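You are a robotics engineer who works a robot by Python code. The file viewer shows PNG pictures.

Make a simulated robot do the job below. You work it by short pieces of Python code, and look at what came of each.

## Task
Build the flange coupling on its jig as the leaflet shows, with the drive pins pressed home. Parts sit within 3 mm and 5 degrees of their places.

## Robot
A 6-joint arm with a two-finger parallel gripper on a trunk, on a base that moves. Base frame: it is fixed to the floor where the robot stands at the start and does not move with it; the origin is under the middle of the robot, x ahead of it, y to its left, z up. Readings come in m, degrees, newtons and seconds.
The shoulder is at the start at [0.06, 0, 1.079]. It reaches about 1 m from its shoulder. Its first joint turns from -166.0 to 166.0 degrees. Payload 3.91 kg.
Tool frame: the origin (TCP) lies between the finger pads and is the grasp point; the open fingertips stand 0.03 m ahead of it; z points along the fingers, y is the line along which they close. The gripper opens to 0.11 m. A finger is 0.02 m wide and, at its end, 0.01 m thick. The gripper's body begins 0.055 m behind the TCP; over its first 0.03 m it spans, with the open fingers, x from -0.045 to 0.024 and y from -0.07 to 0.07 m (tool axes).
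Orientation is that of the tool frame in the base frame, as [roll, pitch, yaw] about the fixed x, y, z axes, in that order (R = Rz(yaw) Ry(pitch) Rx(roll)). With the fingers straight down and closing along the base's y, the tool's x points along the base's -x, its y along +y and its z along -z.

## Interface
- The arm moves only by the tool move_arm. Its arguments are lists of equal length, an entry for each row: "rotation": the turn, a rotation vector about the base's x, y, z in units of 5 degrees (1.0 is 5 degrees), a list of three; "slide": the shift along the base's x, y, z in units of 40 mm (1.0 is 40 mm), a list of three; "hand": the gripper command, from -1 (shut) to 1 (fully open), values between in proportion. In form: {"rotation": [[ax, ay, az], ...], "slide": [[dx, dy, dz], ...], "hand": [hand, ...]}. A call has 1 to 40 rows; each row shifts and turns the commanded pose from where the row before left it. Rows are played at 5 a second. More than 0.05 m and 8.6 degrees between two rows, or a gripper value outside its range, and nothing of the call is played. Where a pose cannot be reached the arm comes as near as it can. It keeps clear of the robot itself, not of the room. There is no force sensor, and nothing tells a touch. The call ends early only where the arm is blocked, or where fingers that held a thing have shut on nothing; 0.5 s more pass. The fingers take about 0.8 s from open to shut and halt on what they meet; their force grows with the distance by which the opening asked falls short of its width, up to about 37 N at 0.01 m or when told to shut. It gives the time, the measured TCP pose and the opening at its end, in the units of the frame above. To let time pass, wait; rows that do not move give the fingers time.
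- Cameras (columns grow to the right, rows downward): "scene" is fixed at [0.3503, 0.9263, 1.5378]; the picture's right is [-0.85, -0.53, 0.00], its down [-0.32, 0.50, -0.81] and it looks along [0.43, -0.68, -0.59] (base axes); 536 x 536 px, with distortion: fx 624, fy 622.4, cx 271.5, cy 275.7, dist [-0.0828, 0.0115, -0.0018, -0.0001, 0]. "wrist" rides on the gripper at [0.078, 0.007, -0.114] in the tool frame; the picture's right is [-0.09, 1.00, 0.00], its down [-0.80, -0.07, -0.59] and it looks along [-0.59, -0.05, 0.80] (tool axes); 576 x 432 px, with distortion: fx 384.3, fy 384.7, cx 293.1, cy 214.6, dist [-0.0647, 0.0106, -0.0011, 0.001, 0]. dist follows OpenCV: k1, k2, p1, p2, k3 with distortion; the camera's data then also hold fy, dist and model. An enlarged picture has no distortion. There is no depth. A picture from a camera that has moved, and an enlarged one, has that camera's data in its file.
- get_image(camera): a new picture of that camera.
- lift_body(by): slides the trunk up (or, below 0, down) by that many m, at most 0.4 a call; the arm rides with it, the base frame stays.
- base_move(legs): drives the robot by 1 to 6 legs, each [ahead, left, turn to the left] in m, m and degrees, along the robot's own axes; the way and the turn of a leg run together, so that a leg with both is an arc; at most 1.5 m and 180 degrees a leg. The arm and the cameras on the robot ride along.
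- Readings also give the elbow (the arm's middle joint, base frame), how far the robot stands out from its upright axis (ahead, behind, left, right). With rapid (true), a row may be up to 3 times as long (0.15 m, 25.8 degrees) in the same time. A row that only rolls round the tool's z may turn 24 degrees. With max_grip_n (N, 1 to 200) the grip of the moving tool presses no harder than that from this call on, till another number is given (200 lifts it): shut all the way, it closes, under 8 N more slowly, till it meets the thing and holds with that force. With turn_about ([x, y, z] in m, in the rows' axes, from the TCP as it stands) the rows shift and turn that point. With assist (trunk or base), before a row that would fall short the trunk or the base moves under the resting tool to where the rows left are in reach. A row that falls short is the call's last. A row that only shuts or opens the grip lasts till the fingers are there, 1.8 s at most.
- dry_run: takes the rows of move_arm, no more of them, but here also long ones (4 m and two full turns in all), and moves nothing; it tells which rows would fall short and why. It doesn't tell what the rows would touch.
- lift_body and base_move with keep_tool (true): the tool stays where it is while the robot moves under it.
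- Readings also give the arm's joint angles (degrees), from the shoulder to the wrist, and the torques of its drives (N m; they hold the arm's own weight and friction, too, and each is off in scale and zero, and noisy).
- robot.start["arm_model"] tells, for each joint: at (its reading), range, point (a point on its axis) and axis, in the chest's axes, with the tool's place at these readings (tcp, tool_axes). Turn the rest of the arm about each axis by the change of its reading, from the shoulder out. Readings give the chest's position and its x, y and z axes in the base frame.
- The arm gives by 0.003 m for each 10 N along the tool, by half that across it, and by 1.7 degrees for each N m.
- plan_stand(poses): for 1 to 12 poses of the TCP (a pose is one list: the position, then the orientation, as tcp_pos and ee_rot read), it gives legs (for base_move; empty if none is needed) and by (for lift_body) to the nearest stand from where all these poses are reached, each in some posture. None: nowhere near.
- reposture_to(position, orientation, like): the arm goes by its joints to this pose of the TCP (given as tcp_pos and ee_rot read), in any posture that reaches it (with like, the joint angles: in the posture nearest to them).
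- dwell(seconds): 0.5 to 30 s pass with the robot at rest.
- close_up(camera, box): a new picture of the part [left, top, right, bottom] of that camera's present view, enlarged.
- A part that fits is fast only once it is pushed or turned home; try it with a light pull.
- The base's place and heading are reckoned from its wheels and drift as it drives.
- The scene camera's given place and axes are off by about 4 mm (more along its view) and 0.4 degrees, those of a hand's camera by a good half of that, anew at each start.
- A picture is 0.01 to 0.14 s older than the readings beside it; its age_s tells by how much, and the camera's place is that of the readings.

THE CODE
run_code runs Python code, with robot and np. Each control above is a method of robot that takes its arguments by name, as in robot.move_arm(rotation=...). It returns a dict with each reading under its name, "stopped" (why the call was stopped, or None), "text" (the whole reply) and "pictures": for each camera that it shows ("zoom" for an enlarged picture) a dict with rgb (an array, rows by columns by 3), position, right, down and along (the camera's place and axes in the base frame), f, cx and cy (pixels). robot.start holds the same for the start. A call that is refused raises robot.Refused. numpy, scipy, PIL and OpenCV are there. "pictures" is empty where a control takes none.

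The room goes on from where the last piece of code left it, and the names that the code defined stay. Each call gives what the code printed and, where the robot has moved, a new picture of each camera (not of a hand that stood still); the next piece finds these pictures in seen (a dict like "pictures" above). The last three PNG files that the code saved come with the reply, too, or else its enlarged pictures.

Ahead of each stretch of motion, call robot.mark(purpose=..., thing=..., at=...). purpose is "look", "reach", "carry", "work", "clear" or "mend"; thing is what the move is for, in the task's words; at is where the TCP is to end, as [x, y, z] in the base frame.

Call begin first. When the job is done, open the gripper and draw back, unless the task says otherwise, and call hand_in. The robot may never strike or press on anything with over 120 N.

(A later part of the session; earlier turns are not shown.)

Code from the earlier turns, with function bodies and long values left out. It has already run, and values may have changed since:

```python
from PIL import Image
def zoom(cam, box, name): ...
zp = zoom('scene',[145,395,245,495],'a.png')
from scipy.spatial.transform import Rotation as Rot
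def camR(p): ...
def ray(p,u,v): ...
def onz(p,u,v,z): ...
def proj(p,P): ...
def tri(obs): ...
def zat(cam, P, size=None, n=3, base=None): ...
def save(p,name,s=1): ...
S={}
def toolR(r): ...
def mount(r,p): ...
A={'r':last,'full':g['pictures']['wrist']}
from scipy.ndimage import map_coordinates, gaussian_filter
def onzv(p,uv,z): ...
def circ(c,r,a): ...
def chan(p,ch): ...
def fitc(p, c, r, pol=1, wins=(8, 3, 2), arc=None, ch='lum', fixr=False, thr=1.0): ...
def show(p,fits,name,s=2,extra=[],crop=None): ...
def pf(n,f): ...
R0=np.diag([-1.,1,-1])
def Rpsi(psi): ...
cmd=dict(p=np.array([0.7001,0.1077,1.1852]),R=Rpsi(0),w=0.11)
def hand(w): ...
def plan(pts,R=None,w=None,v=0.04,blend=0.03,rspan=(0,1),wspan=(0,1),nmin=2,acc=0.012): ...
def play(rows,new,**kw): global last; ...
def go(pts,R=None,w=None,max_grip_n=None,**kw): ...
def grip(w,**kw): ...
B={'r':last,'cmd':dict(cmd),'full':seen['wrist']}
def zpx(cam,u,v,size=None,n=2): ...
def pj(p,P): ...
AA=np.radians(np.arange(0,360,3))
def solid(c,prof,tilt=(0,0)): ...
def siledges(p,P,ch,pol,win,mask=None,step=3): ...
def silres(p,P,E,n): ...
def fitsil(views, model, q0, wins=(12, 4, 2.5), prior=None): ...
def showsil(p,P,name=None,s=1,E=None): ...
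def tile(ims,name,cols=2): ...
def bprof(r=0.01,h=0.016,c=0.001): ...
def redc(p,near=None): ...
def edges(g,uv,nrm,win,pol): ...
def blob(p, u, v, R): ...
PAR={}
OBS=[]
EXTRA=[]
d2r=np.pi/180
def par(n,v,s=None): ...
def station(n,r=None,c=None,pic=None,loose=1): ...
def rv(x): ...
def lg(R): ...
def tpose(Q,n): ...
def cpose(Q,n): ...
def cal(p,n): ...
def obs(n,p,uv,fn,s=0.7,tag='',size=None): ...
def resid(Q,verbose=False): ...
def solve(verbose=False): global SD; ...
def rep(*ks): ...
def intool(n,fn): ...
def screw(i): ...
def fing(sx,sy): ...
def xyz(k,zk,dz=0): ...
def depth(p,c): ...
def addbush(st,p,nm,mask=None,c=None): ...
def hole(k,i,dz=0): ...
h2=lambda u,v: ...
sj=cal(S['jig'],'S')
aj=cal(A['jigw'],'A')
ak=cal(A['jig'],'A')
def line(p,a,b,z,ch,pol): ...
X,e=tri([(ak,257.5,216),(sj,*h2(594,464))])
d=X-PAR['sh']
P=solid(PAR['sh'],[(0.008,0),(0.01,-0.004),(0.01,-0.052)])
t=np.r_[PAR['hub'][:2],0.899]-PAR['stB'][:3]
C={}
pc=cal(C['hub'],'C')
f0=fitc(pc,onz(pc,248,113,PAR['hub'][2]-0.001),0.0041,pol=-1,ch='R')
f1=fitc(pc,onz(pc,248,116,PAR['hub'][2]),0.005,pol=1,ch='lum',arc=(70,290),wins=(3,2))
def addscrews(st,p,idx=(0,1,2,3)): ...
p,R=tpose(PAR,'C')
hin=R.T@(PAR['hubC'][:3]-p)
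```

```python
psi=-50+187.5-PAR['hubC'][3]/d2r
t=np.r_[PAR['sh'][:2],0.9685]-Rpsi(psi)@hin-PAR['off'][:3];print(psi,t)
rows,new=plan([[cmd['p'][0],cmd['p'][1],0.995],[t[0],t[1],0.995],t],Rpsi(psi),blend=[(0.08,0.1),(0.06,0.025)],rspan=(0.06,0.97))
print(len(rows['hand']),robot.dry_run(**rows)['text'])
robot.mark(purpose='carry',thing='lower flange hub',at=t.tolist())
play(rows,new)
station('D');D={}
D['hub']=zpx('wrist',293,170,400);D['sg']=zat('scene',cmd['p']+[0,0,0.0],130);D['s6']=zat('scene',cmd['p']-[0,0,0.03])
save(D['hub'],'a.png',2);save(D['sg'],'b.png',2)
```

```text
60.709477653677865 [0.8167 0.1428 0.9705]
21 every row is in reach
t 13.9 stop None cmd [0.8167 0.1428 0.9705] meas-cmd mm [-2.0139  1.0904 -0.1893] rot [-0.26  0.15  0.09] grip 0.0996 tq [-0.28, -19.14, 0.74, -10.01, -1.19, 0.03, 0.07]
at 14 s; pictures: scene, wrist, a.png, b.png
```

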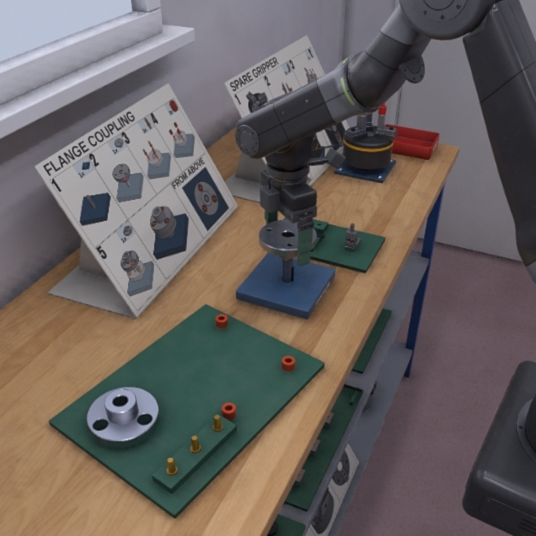

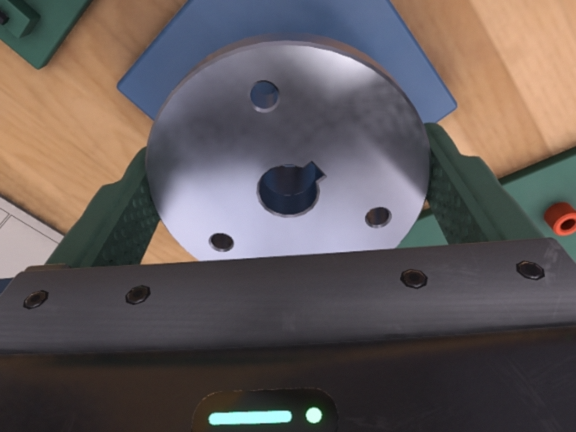

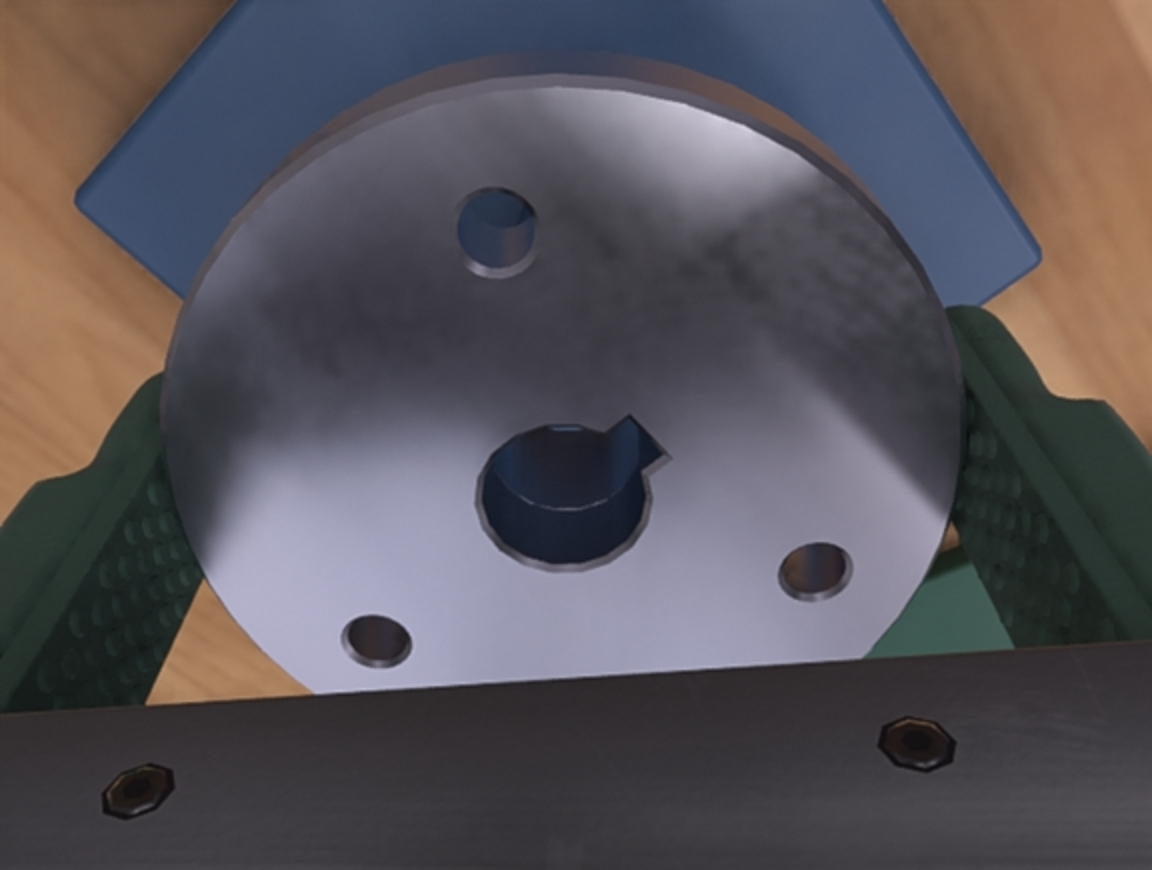

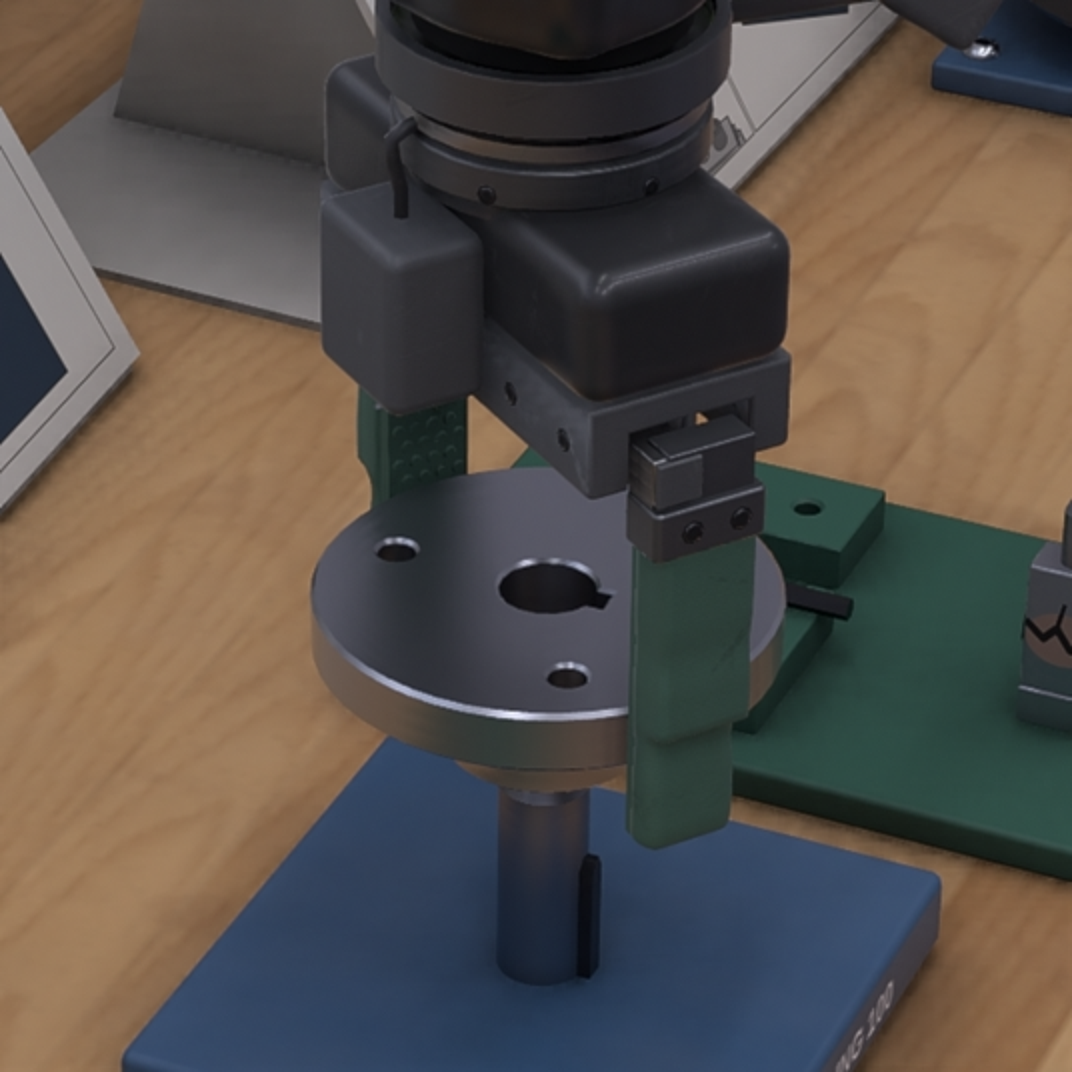

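```python
par('jig',[7.5*d2r,0.052,0.07,0.002],[0.01,0.001,0.0005,0.001])
def jigpts(Q):
    a,h,w,f=Q['jig'];c,s=np.cos(a),np.sin(a);w=w-f
    return np.array([[Q['sh'][0]+c*x*w-s*y*w,Q['sh'][1]+s*x*w+c*y*w,Q['sh'][2]-h-z] for x in(-1,1) for y in(-1,1) for z in(f,0.02-f)])
sph=Rot.random(80,random_state=0).apply([0,0,1.])
def addjig(st,p,mask=None,s=1.5):
    q=cal(p,st);P=(jigpts(PAR)[:,None]+sph[None]*PAR['jig'][3]).reshape(-1,3)
    g=chan(p,'blue')
    def m(uv,n):
        a=map_coordinates(g,(uv-7*n)[:,::-1].T,order=1,mode='constant');b=map_coordinates(g,(uv+7*n)[:,::-1].T,order=1,mode='constant')
        return (a>25)&(b<-35)&(mask(uv,n) if mask else True)
    E,n=siledges(q,P,'blue',1,6,m,step=8);f0,cx,cy=p['f'],p['cx'],p['cy']
    def fn(Q):
        c,R=cpose(Q,st);X=(jigpts(Q)-c)@R.T;f=f0*(1+Q['fs'][int(st!='S')])
        N=np.c_[n,-((E-[cx,cy])*n).sum(1)/f];N/=np.linalg.norm(N,axis=1)[:,None]
        return ((N@X.T+Q['jig'][3])/X[:,2]).max(1)*f/s
    EXTRA.append(fn);print('jig edges',st,len(E),np.abs(fn(PAR)).mean()*s);return fn
D['b2']=zpx('wrist',545,220);D['jl']=zpx('wrist',150,70,180);D['jr']=zpx('wrist',430,70,180)
js=[addjig('S',S['jig']),addjig('A',A['jigw']),addjig('D',D['jl']),addjig('D',D['jr'])]
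im=addbush('D',D['b2'],'b2')
par('hin',np.r_[hin,-(PAR['hubC'][3]-130*d2r)])
def holeT(i): return lambda Q:Q['hin'][:3]+[Q['pcr'][0]*np.cos(Q['hin'][3]-(60+120*i)*d2r),Q['pcr'][0]*np.sin(Q['hin'][3]-(60+120*i)*d2r),0]
for i,uv in enumerate([(496,233),(377.5,641.5),(815.5,572)]): obs('T',D['hub'],h2(*uv),holeT(i),.8,'holeT')
for i,uv in [(1,(397.5,549)),(2,(568,674.5))]: obs('S',D['sg'],h2(*uv),intool('D',holeT(i)),.6,'holeD')
solve(1);rep('hin','stD','off','mt','sh','jig');print([np.abs(f(PAR)).mean()*1.5 for f in js])
p,R=tpose(PAR,'D');print('bottom - shaft top',(p+R@(PAR['hin'][:3]+[0,0,0.038])-PAR['sh'])*1e3)
k=R@[np.cos(PAR['hin'][3]),np.sin(PAR['hin'][3]),0];print(np.degrees(np.arctan2(k[1],k[0]))%360)
Image.fromarray(im).save('a.png')
```

```text
jig edges S 71 1.6503498784164092
jig edges A 119 1.169927896466019
jig edges D 64 1.7219686423578229
jig edges D 4 5.0165594593285014
D b2 [699.7776 327.4399  10.1731] 0.08
S finA [-2.11 -0.26] 0
S b2 [3.16 0.44] -0.03
A b1 [ 0.22 -1.18] 0.03
B b2 [-0.66 -0.63] 0.07
S hole [-0.14 -0.82] 0
S hole [ 0.61 -0.12] 0
B hole [ 0.05 -0.82] 0
B hole [ 1.32 -0.26] 0
A hole [-1.08 -1.18] 0
A sh [-0.7  0.2] -0.0
C hole [ 0.66 -0.15] 0
D b2 [-1133.44   307.57] -9.34
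T holeT [ 1.05 -0.35] 0
T holeT [ 0.31 -1.46] 0
S holeD [ 0.58 -0.99] 0
S holeD [-3.33  0.01] 0
cost 6043.098630910873 388
hin [  0.88   0.09   1.76 926.85] +- [0.32 0.14 0.72 4.17]
stD [ -0.36   0.65   1.     2.31   2.66 -28.69] +- [0.43 0.39 0.46 1.68 0.85 6.  ]
off [-1.12  0.32 -0.36  0.52  2.26  0.62] +- [0.54 0.48 0.53 1.41 1.35 1.63]
mt [-2.95  1.22  2.31  0.45 -6.02 -0.91] +- [0.38 0.1  0.69 0.74 1.48 0.98]
sh [815.87 142.66 924.16] +- [0.42 0.37 0.76]
jig [116.73  52.97  68.37  -0.08] +- [3.32 0.5  0.3  0.82]
[np.float64(0.3348700088412033), np.float64(0.35922369193249915), np.float64(0.5261067463108104), np.float64(1.9168701542503976)]
bottom - shaft top [-0.1585  0.1848  7.5723]
185.96167409209636
at 14 s; pictures: a.png
```

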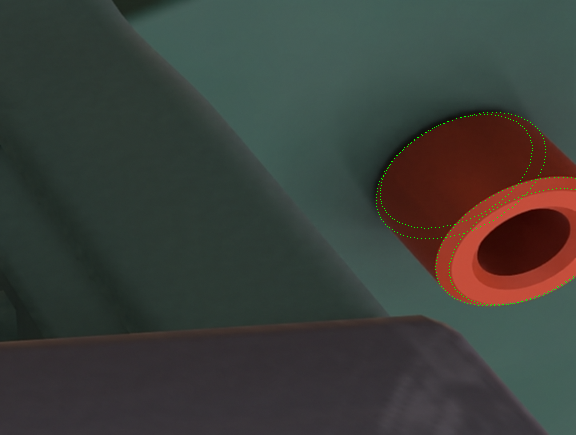

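```python
for o in OBS:
    if o['n']=='D' and o['tag']=='b2': o['fn']=xyz('b1','zb');o['tag']='b1'
EXTRA.clear();solve(1)
js=[addjig('S',S['jig']),addjig('A',A['jigw']),addjig('D',D['jl']),addjig('D',D['jr'])]
solve(1);rep('hin','stD','off','mt','sh','jig');print([np.abs(f(PAR)).mean()*1.5 for f in js])
p,R=tpose(PAR,'D');print('bottom - shaft top',(p+R@(PAR['hin'][:3]+[0,0,0.038])-PAR['sh'])*1e3)
k=R@[np.cos(PAR['hin'][3]),np.sin(PAR['hin'][3]),0];print(np.degrees(np.arctan2(k[1],k[0]))%360)
```

```text
S finA [-2.8  -0.25] 0
cost 24.52204031198253 130
jig edges S 71 1.7135283621716584
jig edges A 119 1.122724291339256
jig edges D 63 2.2339284518174303
jig edges D 60 1.7450363456519442
S finA [-2.91 -0.15] 0
cost 31.167398923044225 443
hin [  0.96   0.     1.26 931.83] +- [0.27 0.12 0.66 3.18]
stD [-1.76  0.8   0.45 -2.38  2.5   3.53] +- [0.33 0.37 0.35 1.05 0.79 0.76]
off [-1.5   0.36 -0.38 -0.73  2.15  1.63] +- [0.51 0.48 0.5  1.34 1.35 1.35]
mt [-3.62  1.14  2.11  0.46 -1.65 -1.79] +- [0.33 0.09 0.69 0.68 0.99 0.9 ]
sh [814.86 142.42 924.01] +- [0.35 0.35 0.72]
jig [129.7   52.38  69.72   2.73] +- [2.37 0.43 0.22 0.65]
[np.float64(0.0893445458128759), np.float64(0.10389807190510802), np.float64(0.20593091252828832), np.float64(0.2636657448380775)]
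bottom - shaft top [-0.4635  0.2576  7.6759]
187.52176101250407
at 14 s; pictures: none, as the robot has not moved
```

```python
t=cmd['p']+[0.0004,-0.0003,-0.061]
robot.mark(purpose='carry',thing='lower flange hub',at=t.tolist())
go([cmd['p']+[0.0004,-0.0003,-0.005],t],v=0.009,blend=0.002)
station('E',loose=2);E_={}
E_['hub']=zpx('wrist',293,170,400);E_['sg']=zat('scene',cmd['p']+[0,0,-0.015],108)
save(E_['hub'],'a.png',2);save(E_['sg'],'b.png',2)
```

```text
t 16.2 stop None cmd [0.8171 0.1425 0.9095] meas-cmd mm [-2.4139  0.7904  1.3107] rot [-0.22  0.01  0.09] grip 0.0996 tq [-1.68, -17.43, 0.11, -8.36, -0.4, -0.35, 0.02]
at 16 s; pictures: scene, wrist, a.png, b.png
```

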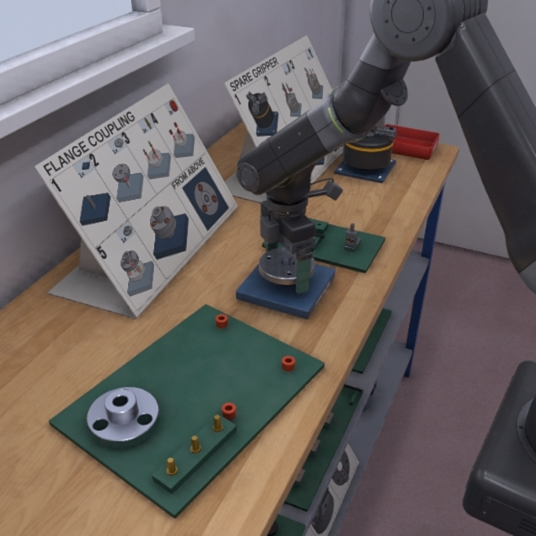

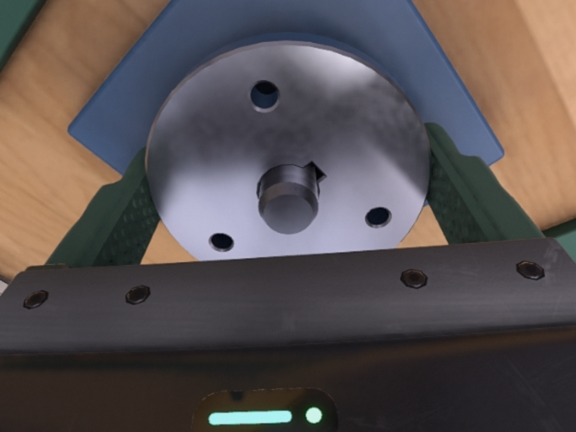

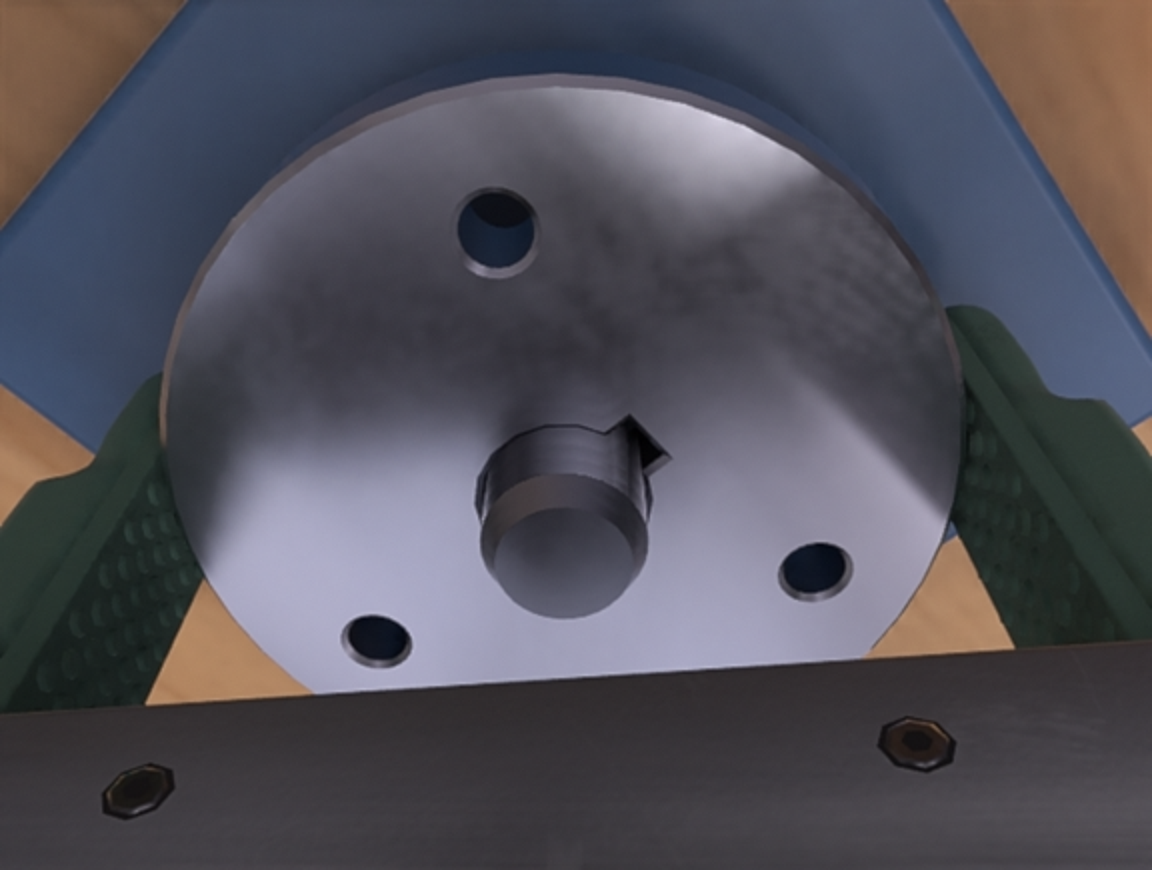

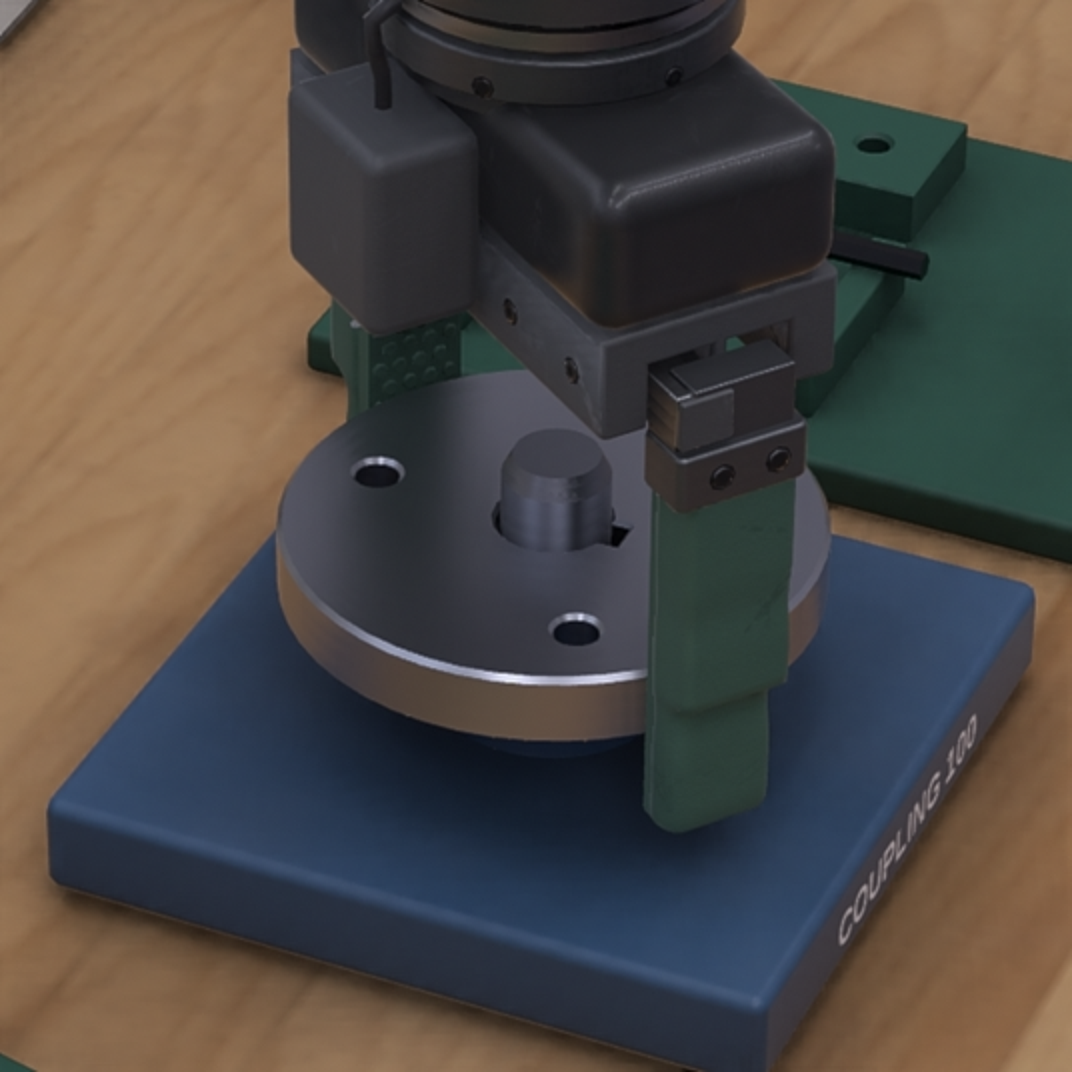

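```python
pe=cal(E_['hub'],'E');fe=fitc(pe,onz(pe,282,281,PAR['sh'][2]),0.008,pol=0,wins=(4,2));pf('sh',fe)
obs('E',E_['hub'],fe['uv'],'sh',.6)
for i,uv in [(1,(378,472)),(2,(576,629.5))]: obs('S',E_['sg'],h2(*uv),intool('E',holeT(i)),.6,'holeE')
E_['jl']=zpx('wrist',120,90,220);E_['jr']=zpx('wrist',450,90,220);addjig('E',E_['jl']);addjig('E',E_['jr'])
solve(1);rep('stE','sh','mt','off')
p,R=tpose(PAR,'E');print('hub top - shaft top',(p+R@(PAR['hin'][:3])-PAR['sh'])*1e3, 'hub height',(PAR['hub'][2]-PAR['zb'][0]+0.016)*1e3)
sp=cal(S['pins'],'S');save(sp,'a.png',2)
zp_=cal(zp,'S');ztray=PAR['zb'][0]-0.0158
b=onz(zp_,147,527,ztray);print('rack corner',b,[(h,pj(zp_,b+[0,0,h])[0]) for h in (0.010,0.012,0.014)])
lf=zoom('scene',[138,113,160,135],'b.png')
```

```text
sh [0.8139 0.1404 0.924 ] r 7.80 med 0.06 n 128 [281.5298 282.2019]
jig edges E 51 1.5568391880418573
jig edges E 55 1.547363100104389
S finA [-2.99 -0.1 ] 0
cost 36.76279010102013 567
stE [-1.72  0.92  1.66 -3.08  0.21  1.92] +- [0.3  0.32 0.34 0.93 0.87 0.9 ]
sh [814.7  142.38 923.82] +- [0.31 0.31 0.69]
mt [-3.57  1.14  2.04  0.42 -1.67 -1.69] +- [0.32 0.09 0.68 0.65 0.96 0.88]
off [-1.63  0.4  -0.35 -0.83  2.12  1.58] +- [0.48 0.46 0.49 1.3  1.31 1.31]
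hub top - shaft top [  0.2299   0.2147 -13.9423] hub height 38.2109288486706
rack corner [0.7078 0.6015 0.8597] [(0.01, array([143.0647, 501.8571])), (0.012, array([142.2705, 496.7827])), (0.014, array([141.4739, 491.693 ]))]
at 16 s; pictures: a.png, b.png
```

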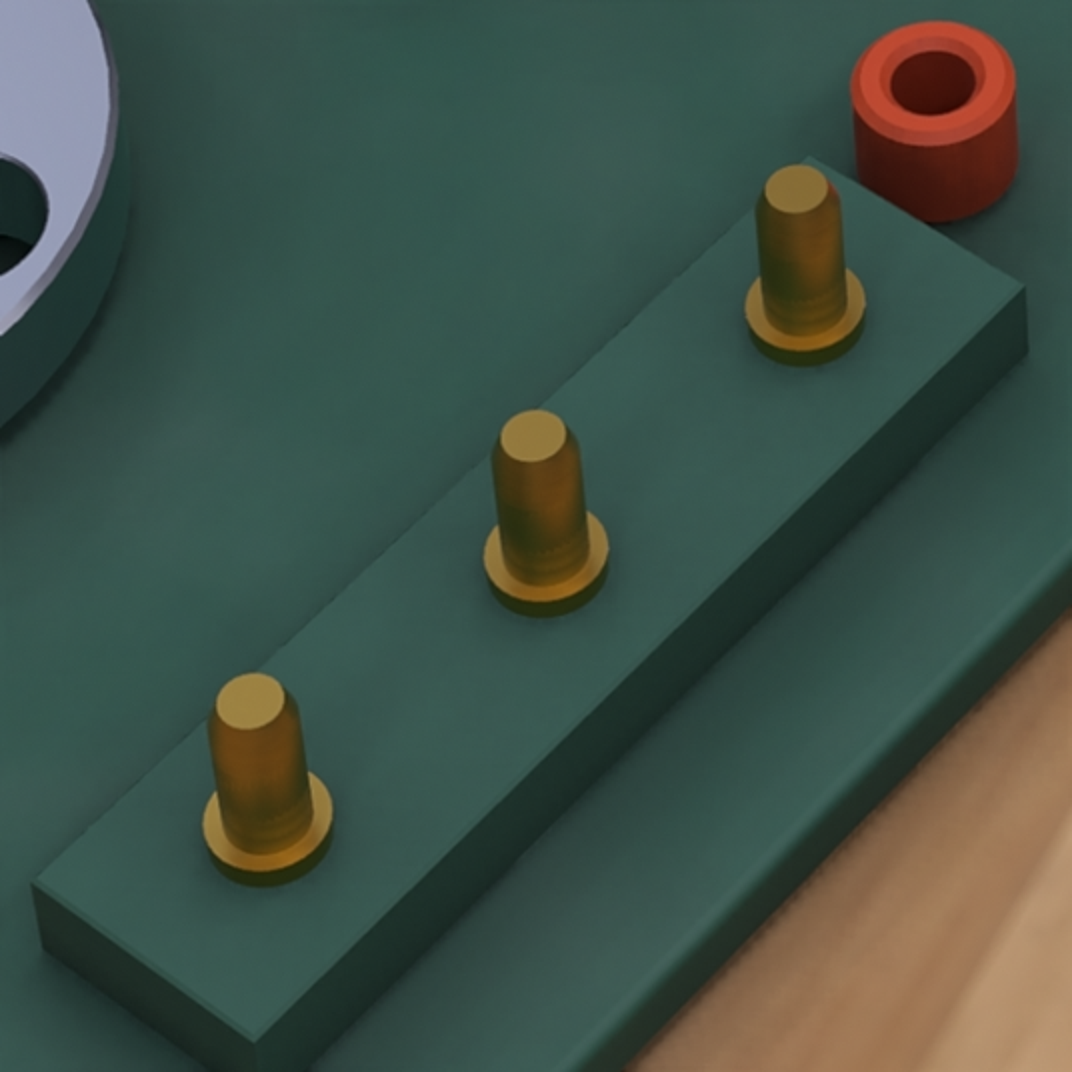

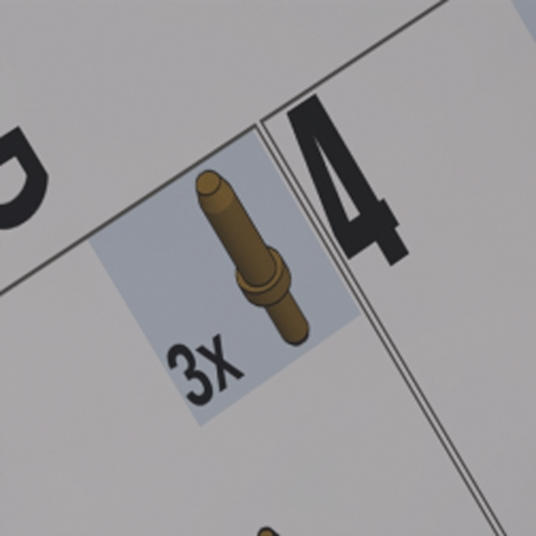

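```python
fits=[];PIN=[]
zc=ztray+0.015
for (uc,ut) in [((805,308),(796,189)),((546,554),(533,435)),((268,819),(250,701))]:
    fc=fitc(sp,onz(sp,*h2(*uc),zc),0.007,ch='R',arc=(-115,115),wins=(4,2));pf('collar',fc)
    ft=fitc(sp,onz(sp,*h2(*ut),zc+0.021),0.0035,ch='G',wins=(3,2));pf('top',ft)
    o,d=ray(sp,*ft['uv']);s=(fc['c'][:2]-o[:2])@d[:2]/(d[:2]@d[:2]);print('  top over collar',(o+s*d-fc['c'])*1e3)
    fits+=[fc,ft];PIN.append((fc,ft))
show(sp,fits,'a.png',2,extra=[circ(f['c']-[0,0,0.003],0.007,AA[::2]) for f,_ in PIN])
b=onz(sp,*h2(1028,352),ztray);print([(h,pj(sp,b+[0,0,h])[0]*2+.5) for h in (0.011,0.012,0.013)])
b=onz(sp,*h2(42,949),ztray);print([(h,pj(sp,b+[0,0,h])[0]*2+.5) for h in (0.011,0.012,0.013)])
```

```text
collar [0.7156 0.4909 0.8747] r 7.07 med 0.04 n 116 [402.1381 151.3006]
top [0.7151 0.4915 0.8957] r 3.62 med 0.04 n 180 [397.7144  93.9491]
  top over collar [ 0.0169  0.0139 20.0847]
collar [0.7193 0.5359 0.8747] r 7.06 med 0.05 n 116 [272.5496 275.0554]
top [0.7188 0.5364 0.8957] r 3.64 med 0.05 n 180 [266.1528 217.4214]
  top over collar [ 0.0043  0.004  20.0868]
collar [0.7231 0.5808 0.8747] r 7.06 med 0.04 n 116 [133.4083 407.9618]
top [0.7225 0.5813 0.8957] r 3.64 med 0.04 n 180 [124.6789 350.0958]
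  top over collar [ 0.0014  0.0014 20.1131]
[(0.011, array([1025.038 ,  290.8849])), (0.012, array([1024.7665,  285.2834])), (0.013, array([1024.4947,  279.6742]))]
[(0.011, array([ 30.7304, 887.5087])), (0.012, array([ 29.6967, 881.8688])), (0.013, array([ 28.6615, 876.2204]))]
at 16 s; pictures: a.png
```

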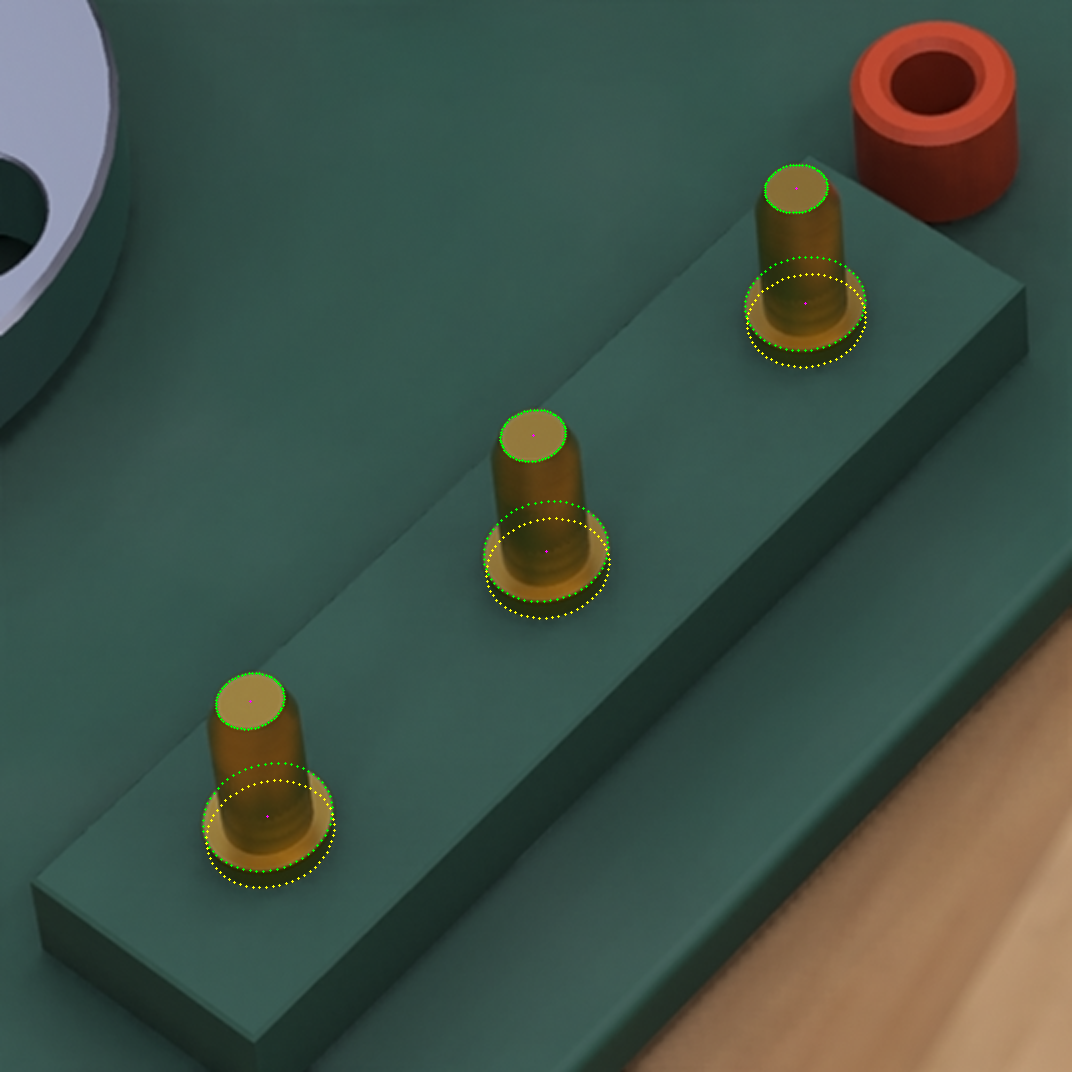

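```python
par('zc',[zc-0.0004],0.001);par('hp',[0.02],0.0002)
for i,(fc,ft) in enumerate(PIN):
    par('p%d'%i,onz(sp,*fc['uv'],zc-0.0004)[:2]);obs('S',S['pins'],fc['uv'],xyz('p%d'%i,'zc'),.6,'pc');obs('S',S['pins'],ft['uv'],xyz('p%d'%i,'zc',0.02),.5,'pt')
robot.mark(purpose='clear',thing='lower flange hub',at=cmd['p'].tolist())
grip(0.11)
t=np.r_[PAR['p0'],PAR['zc'][0]+0.0315]-PAR['off'][:3]
rows,new=plan([[cmd['p'][0],cmd['p'][1],0.985],[t[0],t[1],0.97],t],Rpsi(50),0.028,blend=[(0.035,0.06),(0.08,0.04)],rspan=(0.2,0.8),wspan=(0.3,0.7))
print(len(rows['hand']),robot.dry_run(**rows)['text'])
robot.mark(purpose='reach',thing='drive pin 1',at=t.tolist())
play(rows,new);station('F');F={}
F['pin']=zat('wrist',np.r_[PAR['p0'],0.884],130);F['sj']=zat('scene',PAR['sh']-[0,0,0.018]);F['sg']=zat('scene',cmd['p']+[0,0,0.01],110)
save(F['pin'],'a.png',1);save(F['sj'],'b.png',2);save(F['sg'],'c.png')
```

```text
t 17.0 stop None cmd [0.8171 0.1425 0.9095] meas-cmd mm [-1.8139  0.8904  0.2107] rot [-0.22  0.01  0.09] grip 0.1099 tq [0.2, -18.61, 0.29, -7.57, -0.7, 0.04, -0.17]
17 every row is in reach
t 21.4 stop None cmd [0.7174 0.4902 0.9062] meas-cmd mm [-1.8216  1.2722  0.2307] rot [-0.08  0.06  0.  ] grip 0.028 tq [-0.39, -16.03, 0.36, -6.92, -0.57, 0.14, -0.2]
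at 21 s; pictures: scene, wrist, a.png, b.png, c.png
```

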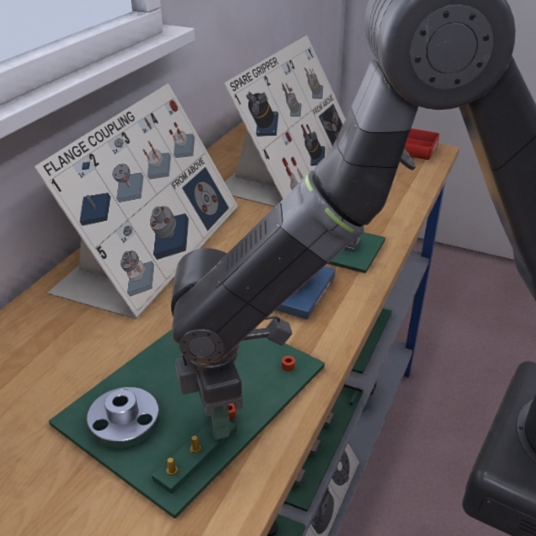

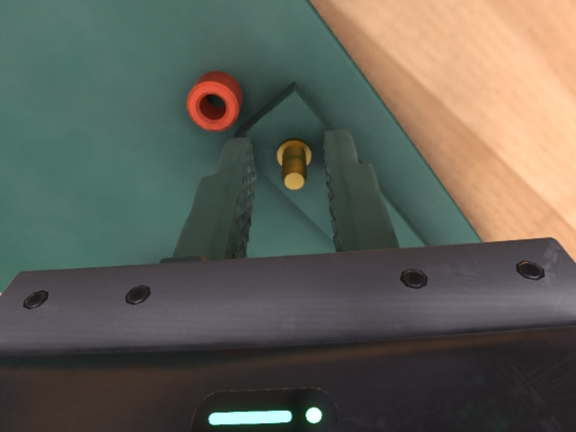

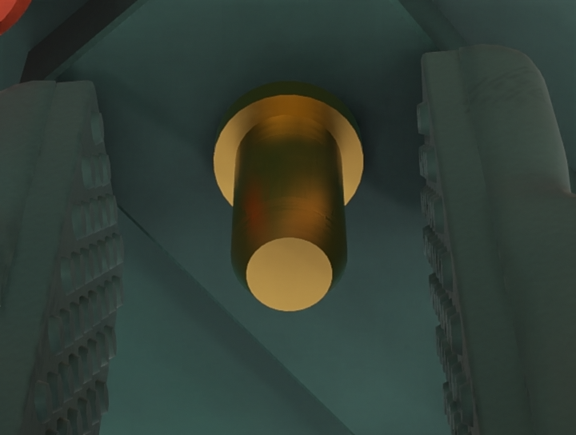

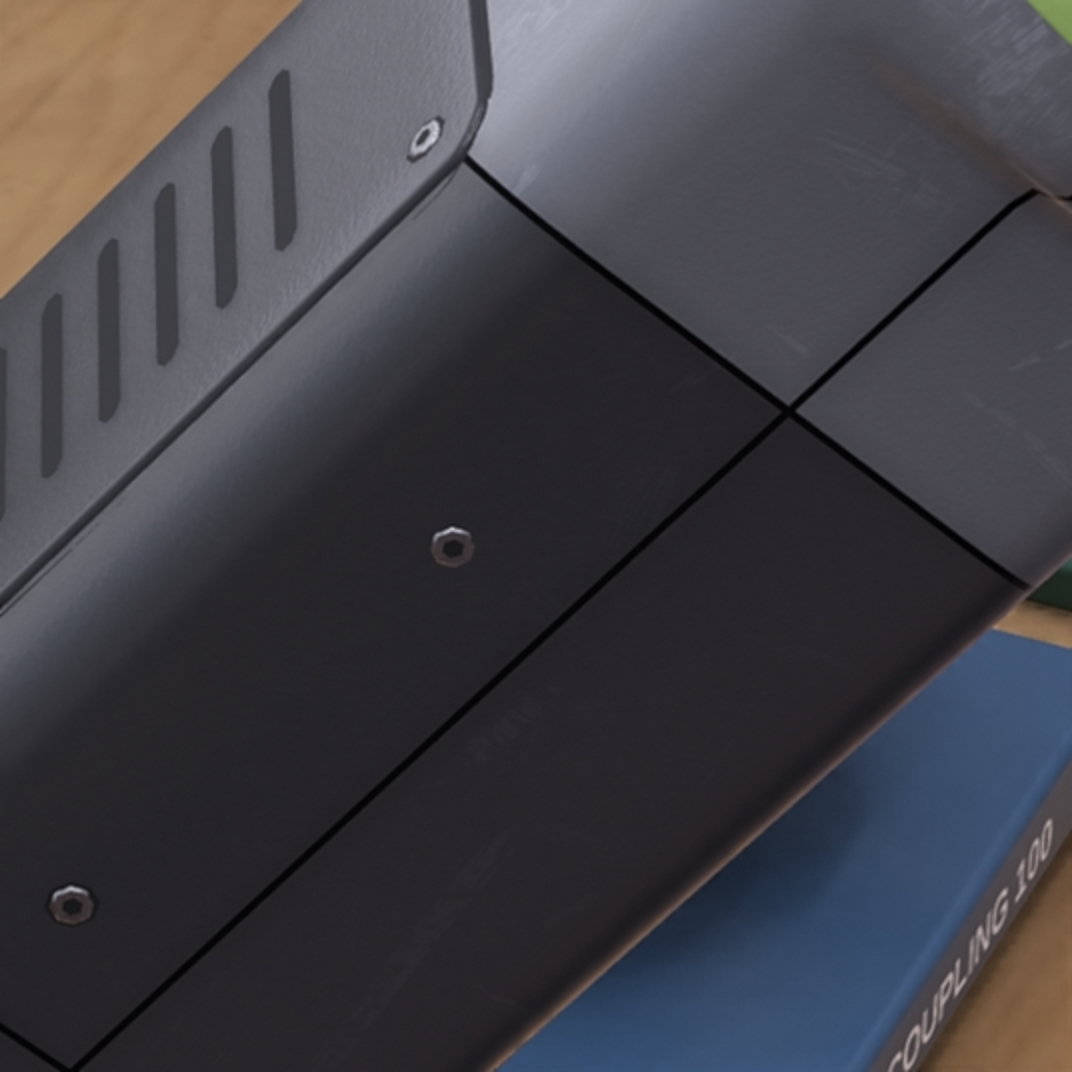

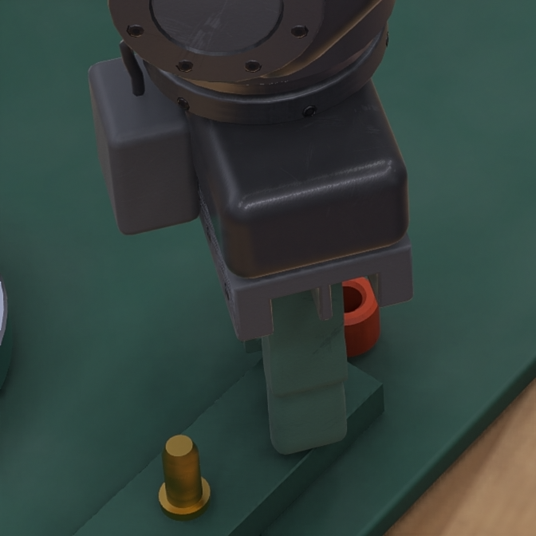

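```python
par('rpt',[0.0036],0.0002);par('rpc',[0.007],0.0002)
def pinfit(q,C,ax=np.array([0,0,1.]),w=14):
    ft=fitc(q,C+0.02*ax,PAR['rpt'][0],ch='G',wins=(w,5,2));fc=fitc(q,ft['c']-0.02*ax,PAR['rpc'][0],ch='R',arc=(-115,115),wins=(8,3,2));return fc,ft
def addpin(st,p,k):
    q=cal(p,st);fc,ft=pinfit(q,xyz(k,'zc')(PAR));pf('collar',fc);pf('top',ft)
    obs(st,p,fc['uv'],xyz(k,'zc'),.8,'pc',('rpc',q['f']*fc['r']/depth(q,fc['c']),.4));obs(st,p,ft['uv'],xyz(k,'zc',0.02),.8,'pt',('rpt',q['f']*ft['r']/depth(q,ft['c']),.4))
F['b0']=zat('wrist',np.r_[PAR['b0'],0.868]);addbush('F',F['b0'],'b0');addpin('F',F['pin'],'p0')
solve(1);rep('stF','off','zc','p0','rpt','rpc')
p,R=tpose(PAR,'F');print('collar in tool',R.T@(xyz('p0','zc')(PAR)-p)*1e3)
```

```text
F b0 [723.0086 452.2133  10.1967] 0.1
collar [0.7149 0.4926 0.8743] r 7.09 med 0.11 n 116 [287.9933 163.144 ]
top [0.7149 0.4927 0.8943] r 3.66 med 0.05 n 180 [288.7532 274.416 ]
S finA [-3.14 -0.1 ] 0
cost 40.71830862031675 594
stF [-1.26  0.28 -0.13 -1.74  1.74  0.04] +- [0.33 0.37 0.34 0.88 0.88 0.87]
off [-1.59  0.47 -0.31 -1.    1.99  1.31] +- [0.44 0.42 0.44 1.18 1.19 1.2 ]
zc [875.51] +- [0.61]
p0 [714.78 492.  ] +- [0.35 0.34]
rpt [3.63] +- [0.03]
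rpc [7.03] +- [0.04]
collar in tool [-0.33    2.0169 30.5266]
at 21 s; pictures: 172_zoom.png, 173_zoom.png, 174_zoom.png
```

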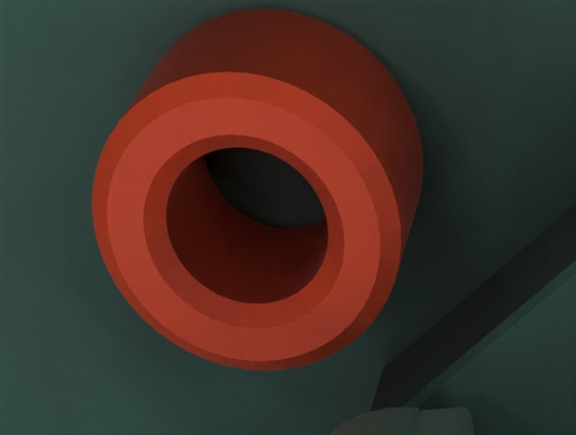

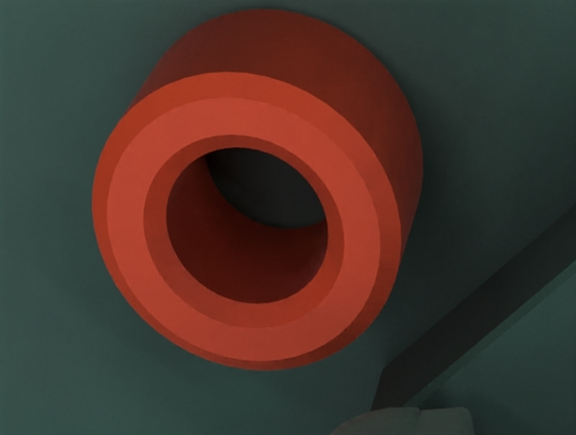

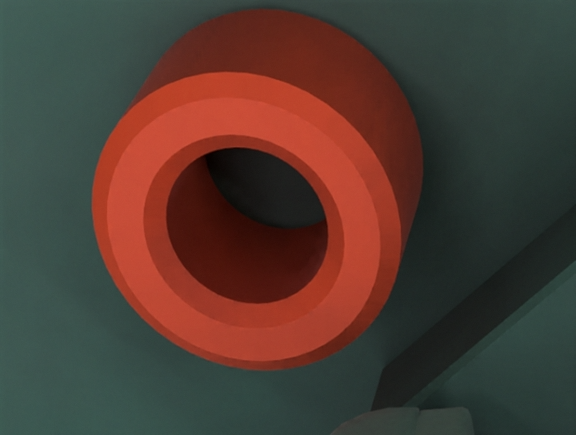

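```python
def closeon(d,wmid):
    t=cmd['p']+d
    return play(dict(rotation=[[0,0,0]]*2,slide=[(np.array(d)/0.04).tolist(),[0,0,0]],hand=[hand(wmid),-1]),dict(p=t,w=0.0))
d=xyz('p0','zc')(PAR)-(p+R@[0,0,0.0312]);print(d)
robot.mark(purpose='reach',thing='drive pin 1',at=(cmd['p']+d).tolist())
closeon(d,0.021)
def toolview(p):
    # picture in an upright frame that rides with the tool (x=-tool x, z=-tool z)
    q=cal(p,'T')
    for k in ('position','right','down','along'): q[k]=R0@q[k]
    return q
def pininhand(name='a.png'):
    p=zpx('wrist',288,155,130);q=toolview(p);fc,ft=pinfit(q,np.array([0,0,-0.0312]),w=20);out=[]
    for f,k in ((fc,'rpc'),(ft,'rpt')):
        X=R0@(q['position']+(f['c']-q['position'])*PAR[k][0]/f['r']);out.append(X);print(k,'at fixed z',R0@f['c']*1e3,'by size',X*1e3,'med %.2f'%f['med'],f['uv'])
    show(q,[fc,ft],name,1);return out
pin0=pininhand()
```

```text
[-0.0013  0.0016  0.0007]
t 22.3 stop None cmd [0.7161 0.4918 0.9068] meas-cmd mm [-0.3898  0.6219 -0.5424] rot [-0.15  0.13 -0.  ] grip 0.0084 tq [-0.6, -16.58, 0.49, -7.07, -0.78, 0.01, 0.01]
rpc at fixed z [-0.5001 -0.0348 31.2   ] by size [-1.0291 -0.0925 32.2079] med 0.11 [293.2716 223.163 ]
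rpt at fixed z [-0.5865 -0.0132 11.2   ] by size [-0.0979  0.0399 10.4001] med 0.07 [291.6863 335.0839]
at 22 s; pictures: scene, wrist, a.png
```

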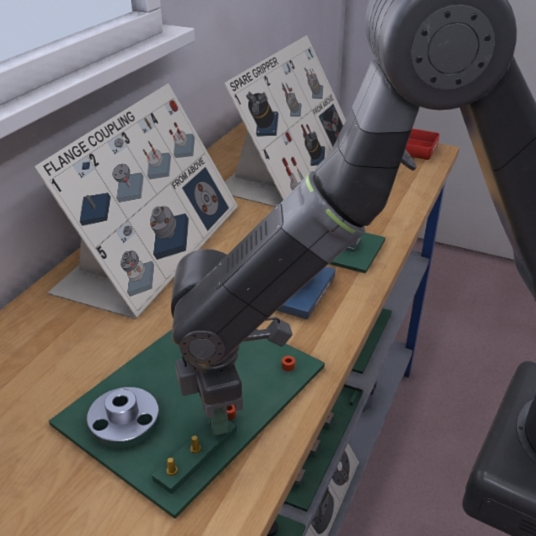

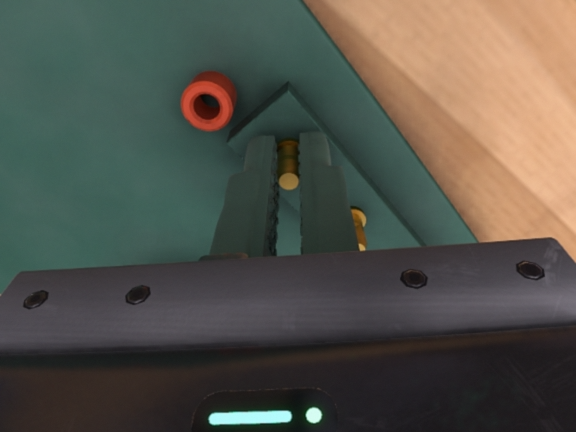

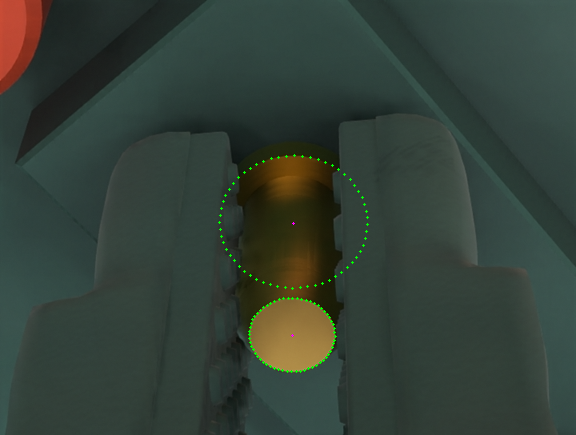

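```python
p,R=tpose(PAR,'E');k=R@[np.cos(PAR['hin'][3]),np.sin(PAR['hin'][3]),0]
par('hubJ',np.r_[p+R@PAR['hin'][:3],np.arctan2(k[1],k[0])%(2*np.pi)]);print(PAR['hubJ'])
EXTRA.append(lambda Q:(Q['hubJ'][:3]-Q['sh']+[0,0,0.014])/np.array([.0003,.0003,.0003]))
t=hole('hubJ',0)(PAR)+[0,0,0.051]-Rpsi(50)@[-0.0004,0,0]-PAR['off'][:3]
rows,new=plan([[cmd['p'][0],cmd['p'][1],0.995],[t[0],t[1],0.995],t],blend=[(0.065,0.1),(0.05,0.025)],acc=0.01)
robot.mark(purpose='carry',thing='drive pin 1',at=t.tolist())
play(rows,new);station('G');G={}
G['hub']=zpx('wrist',290,150,330);G['s']=zat('scene',PAR['sh']+[0,0,0.0],100)
pin0=pininhand('c.png')
save(G['hub'],'a.png',2);save(G['s'],'b.png',2)
```

```text
[0.8149 0.1426 0.9096 3.2714]
t 26.9 stop None cmd [0.8028 0.1095 0.9609] meas-cmd mm [-1.5918  0.7638 -0.5036] rot [-0.08  0.06  0.  ] grip 0.0084 tq [-0.67, -18.17, 0.4, -8.69, -0.85, 0.17, 0.01]
rpc at fixed z [-1.3082  0.951  31.2   ] by size [ 5.6775  1.6141 18.0311] med 0.23 [304.4202 229.953 ]
rpt at fixed z [-0.6189 -0.0225 11.2   ] by size [-0.1569  0.0277 10.4439] med 0.07 [291.6124 335.4168]
at 27 s; pictures: scene, wrist, c.png, a.png, b.png
```

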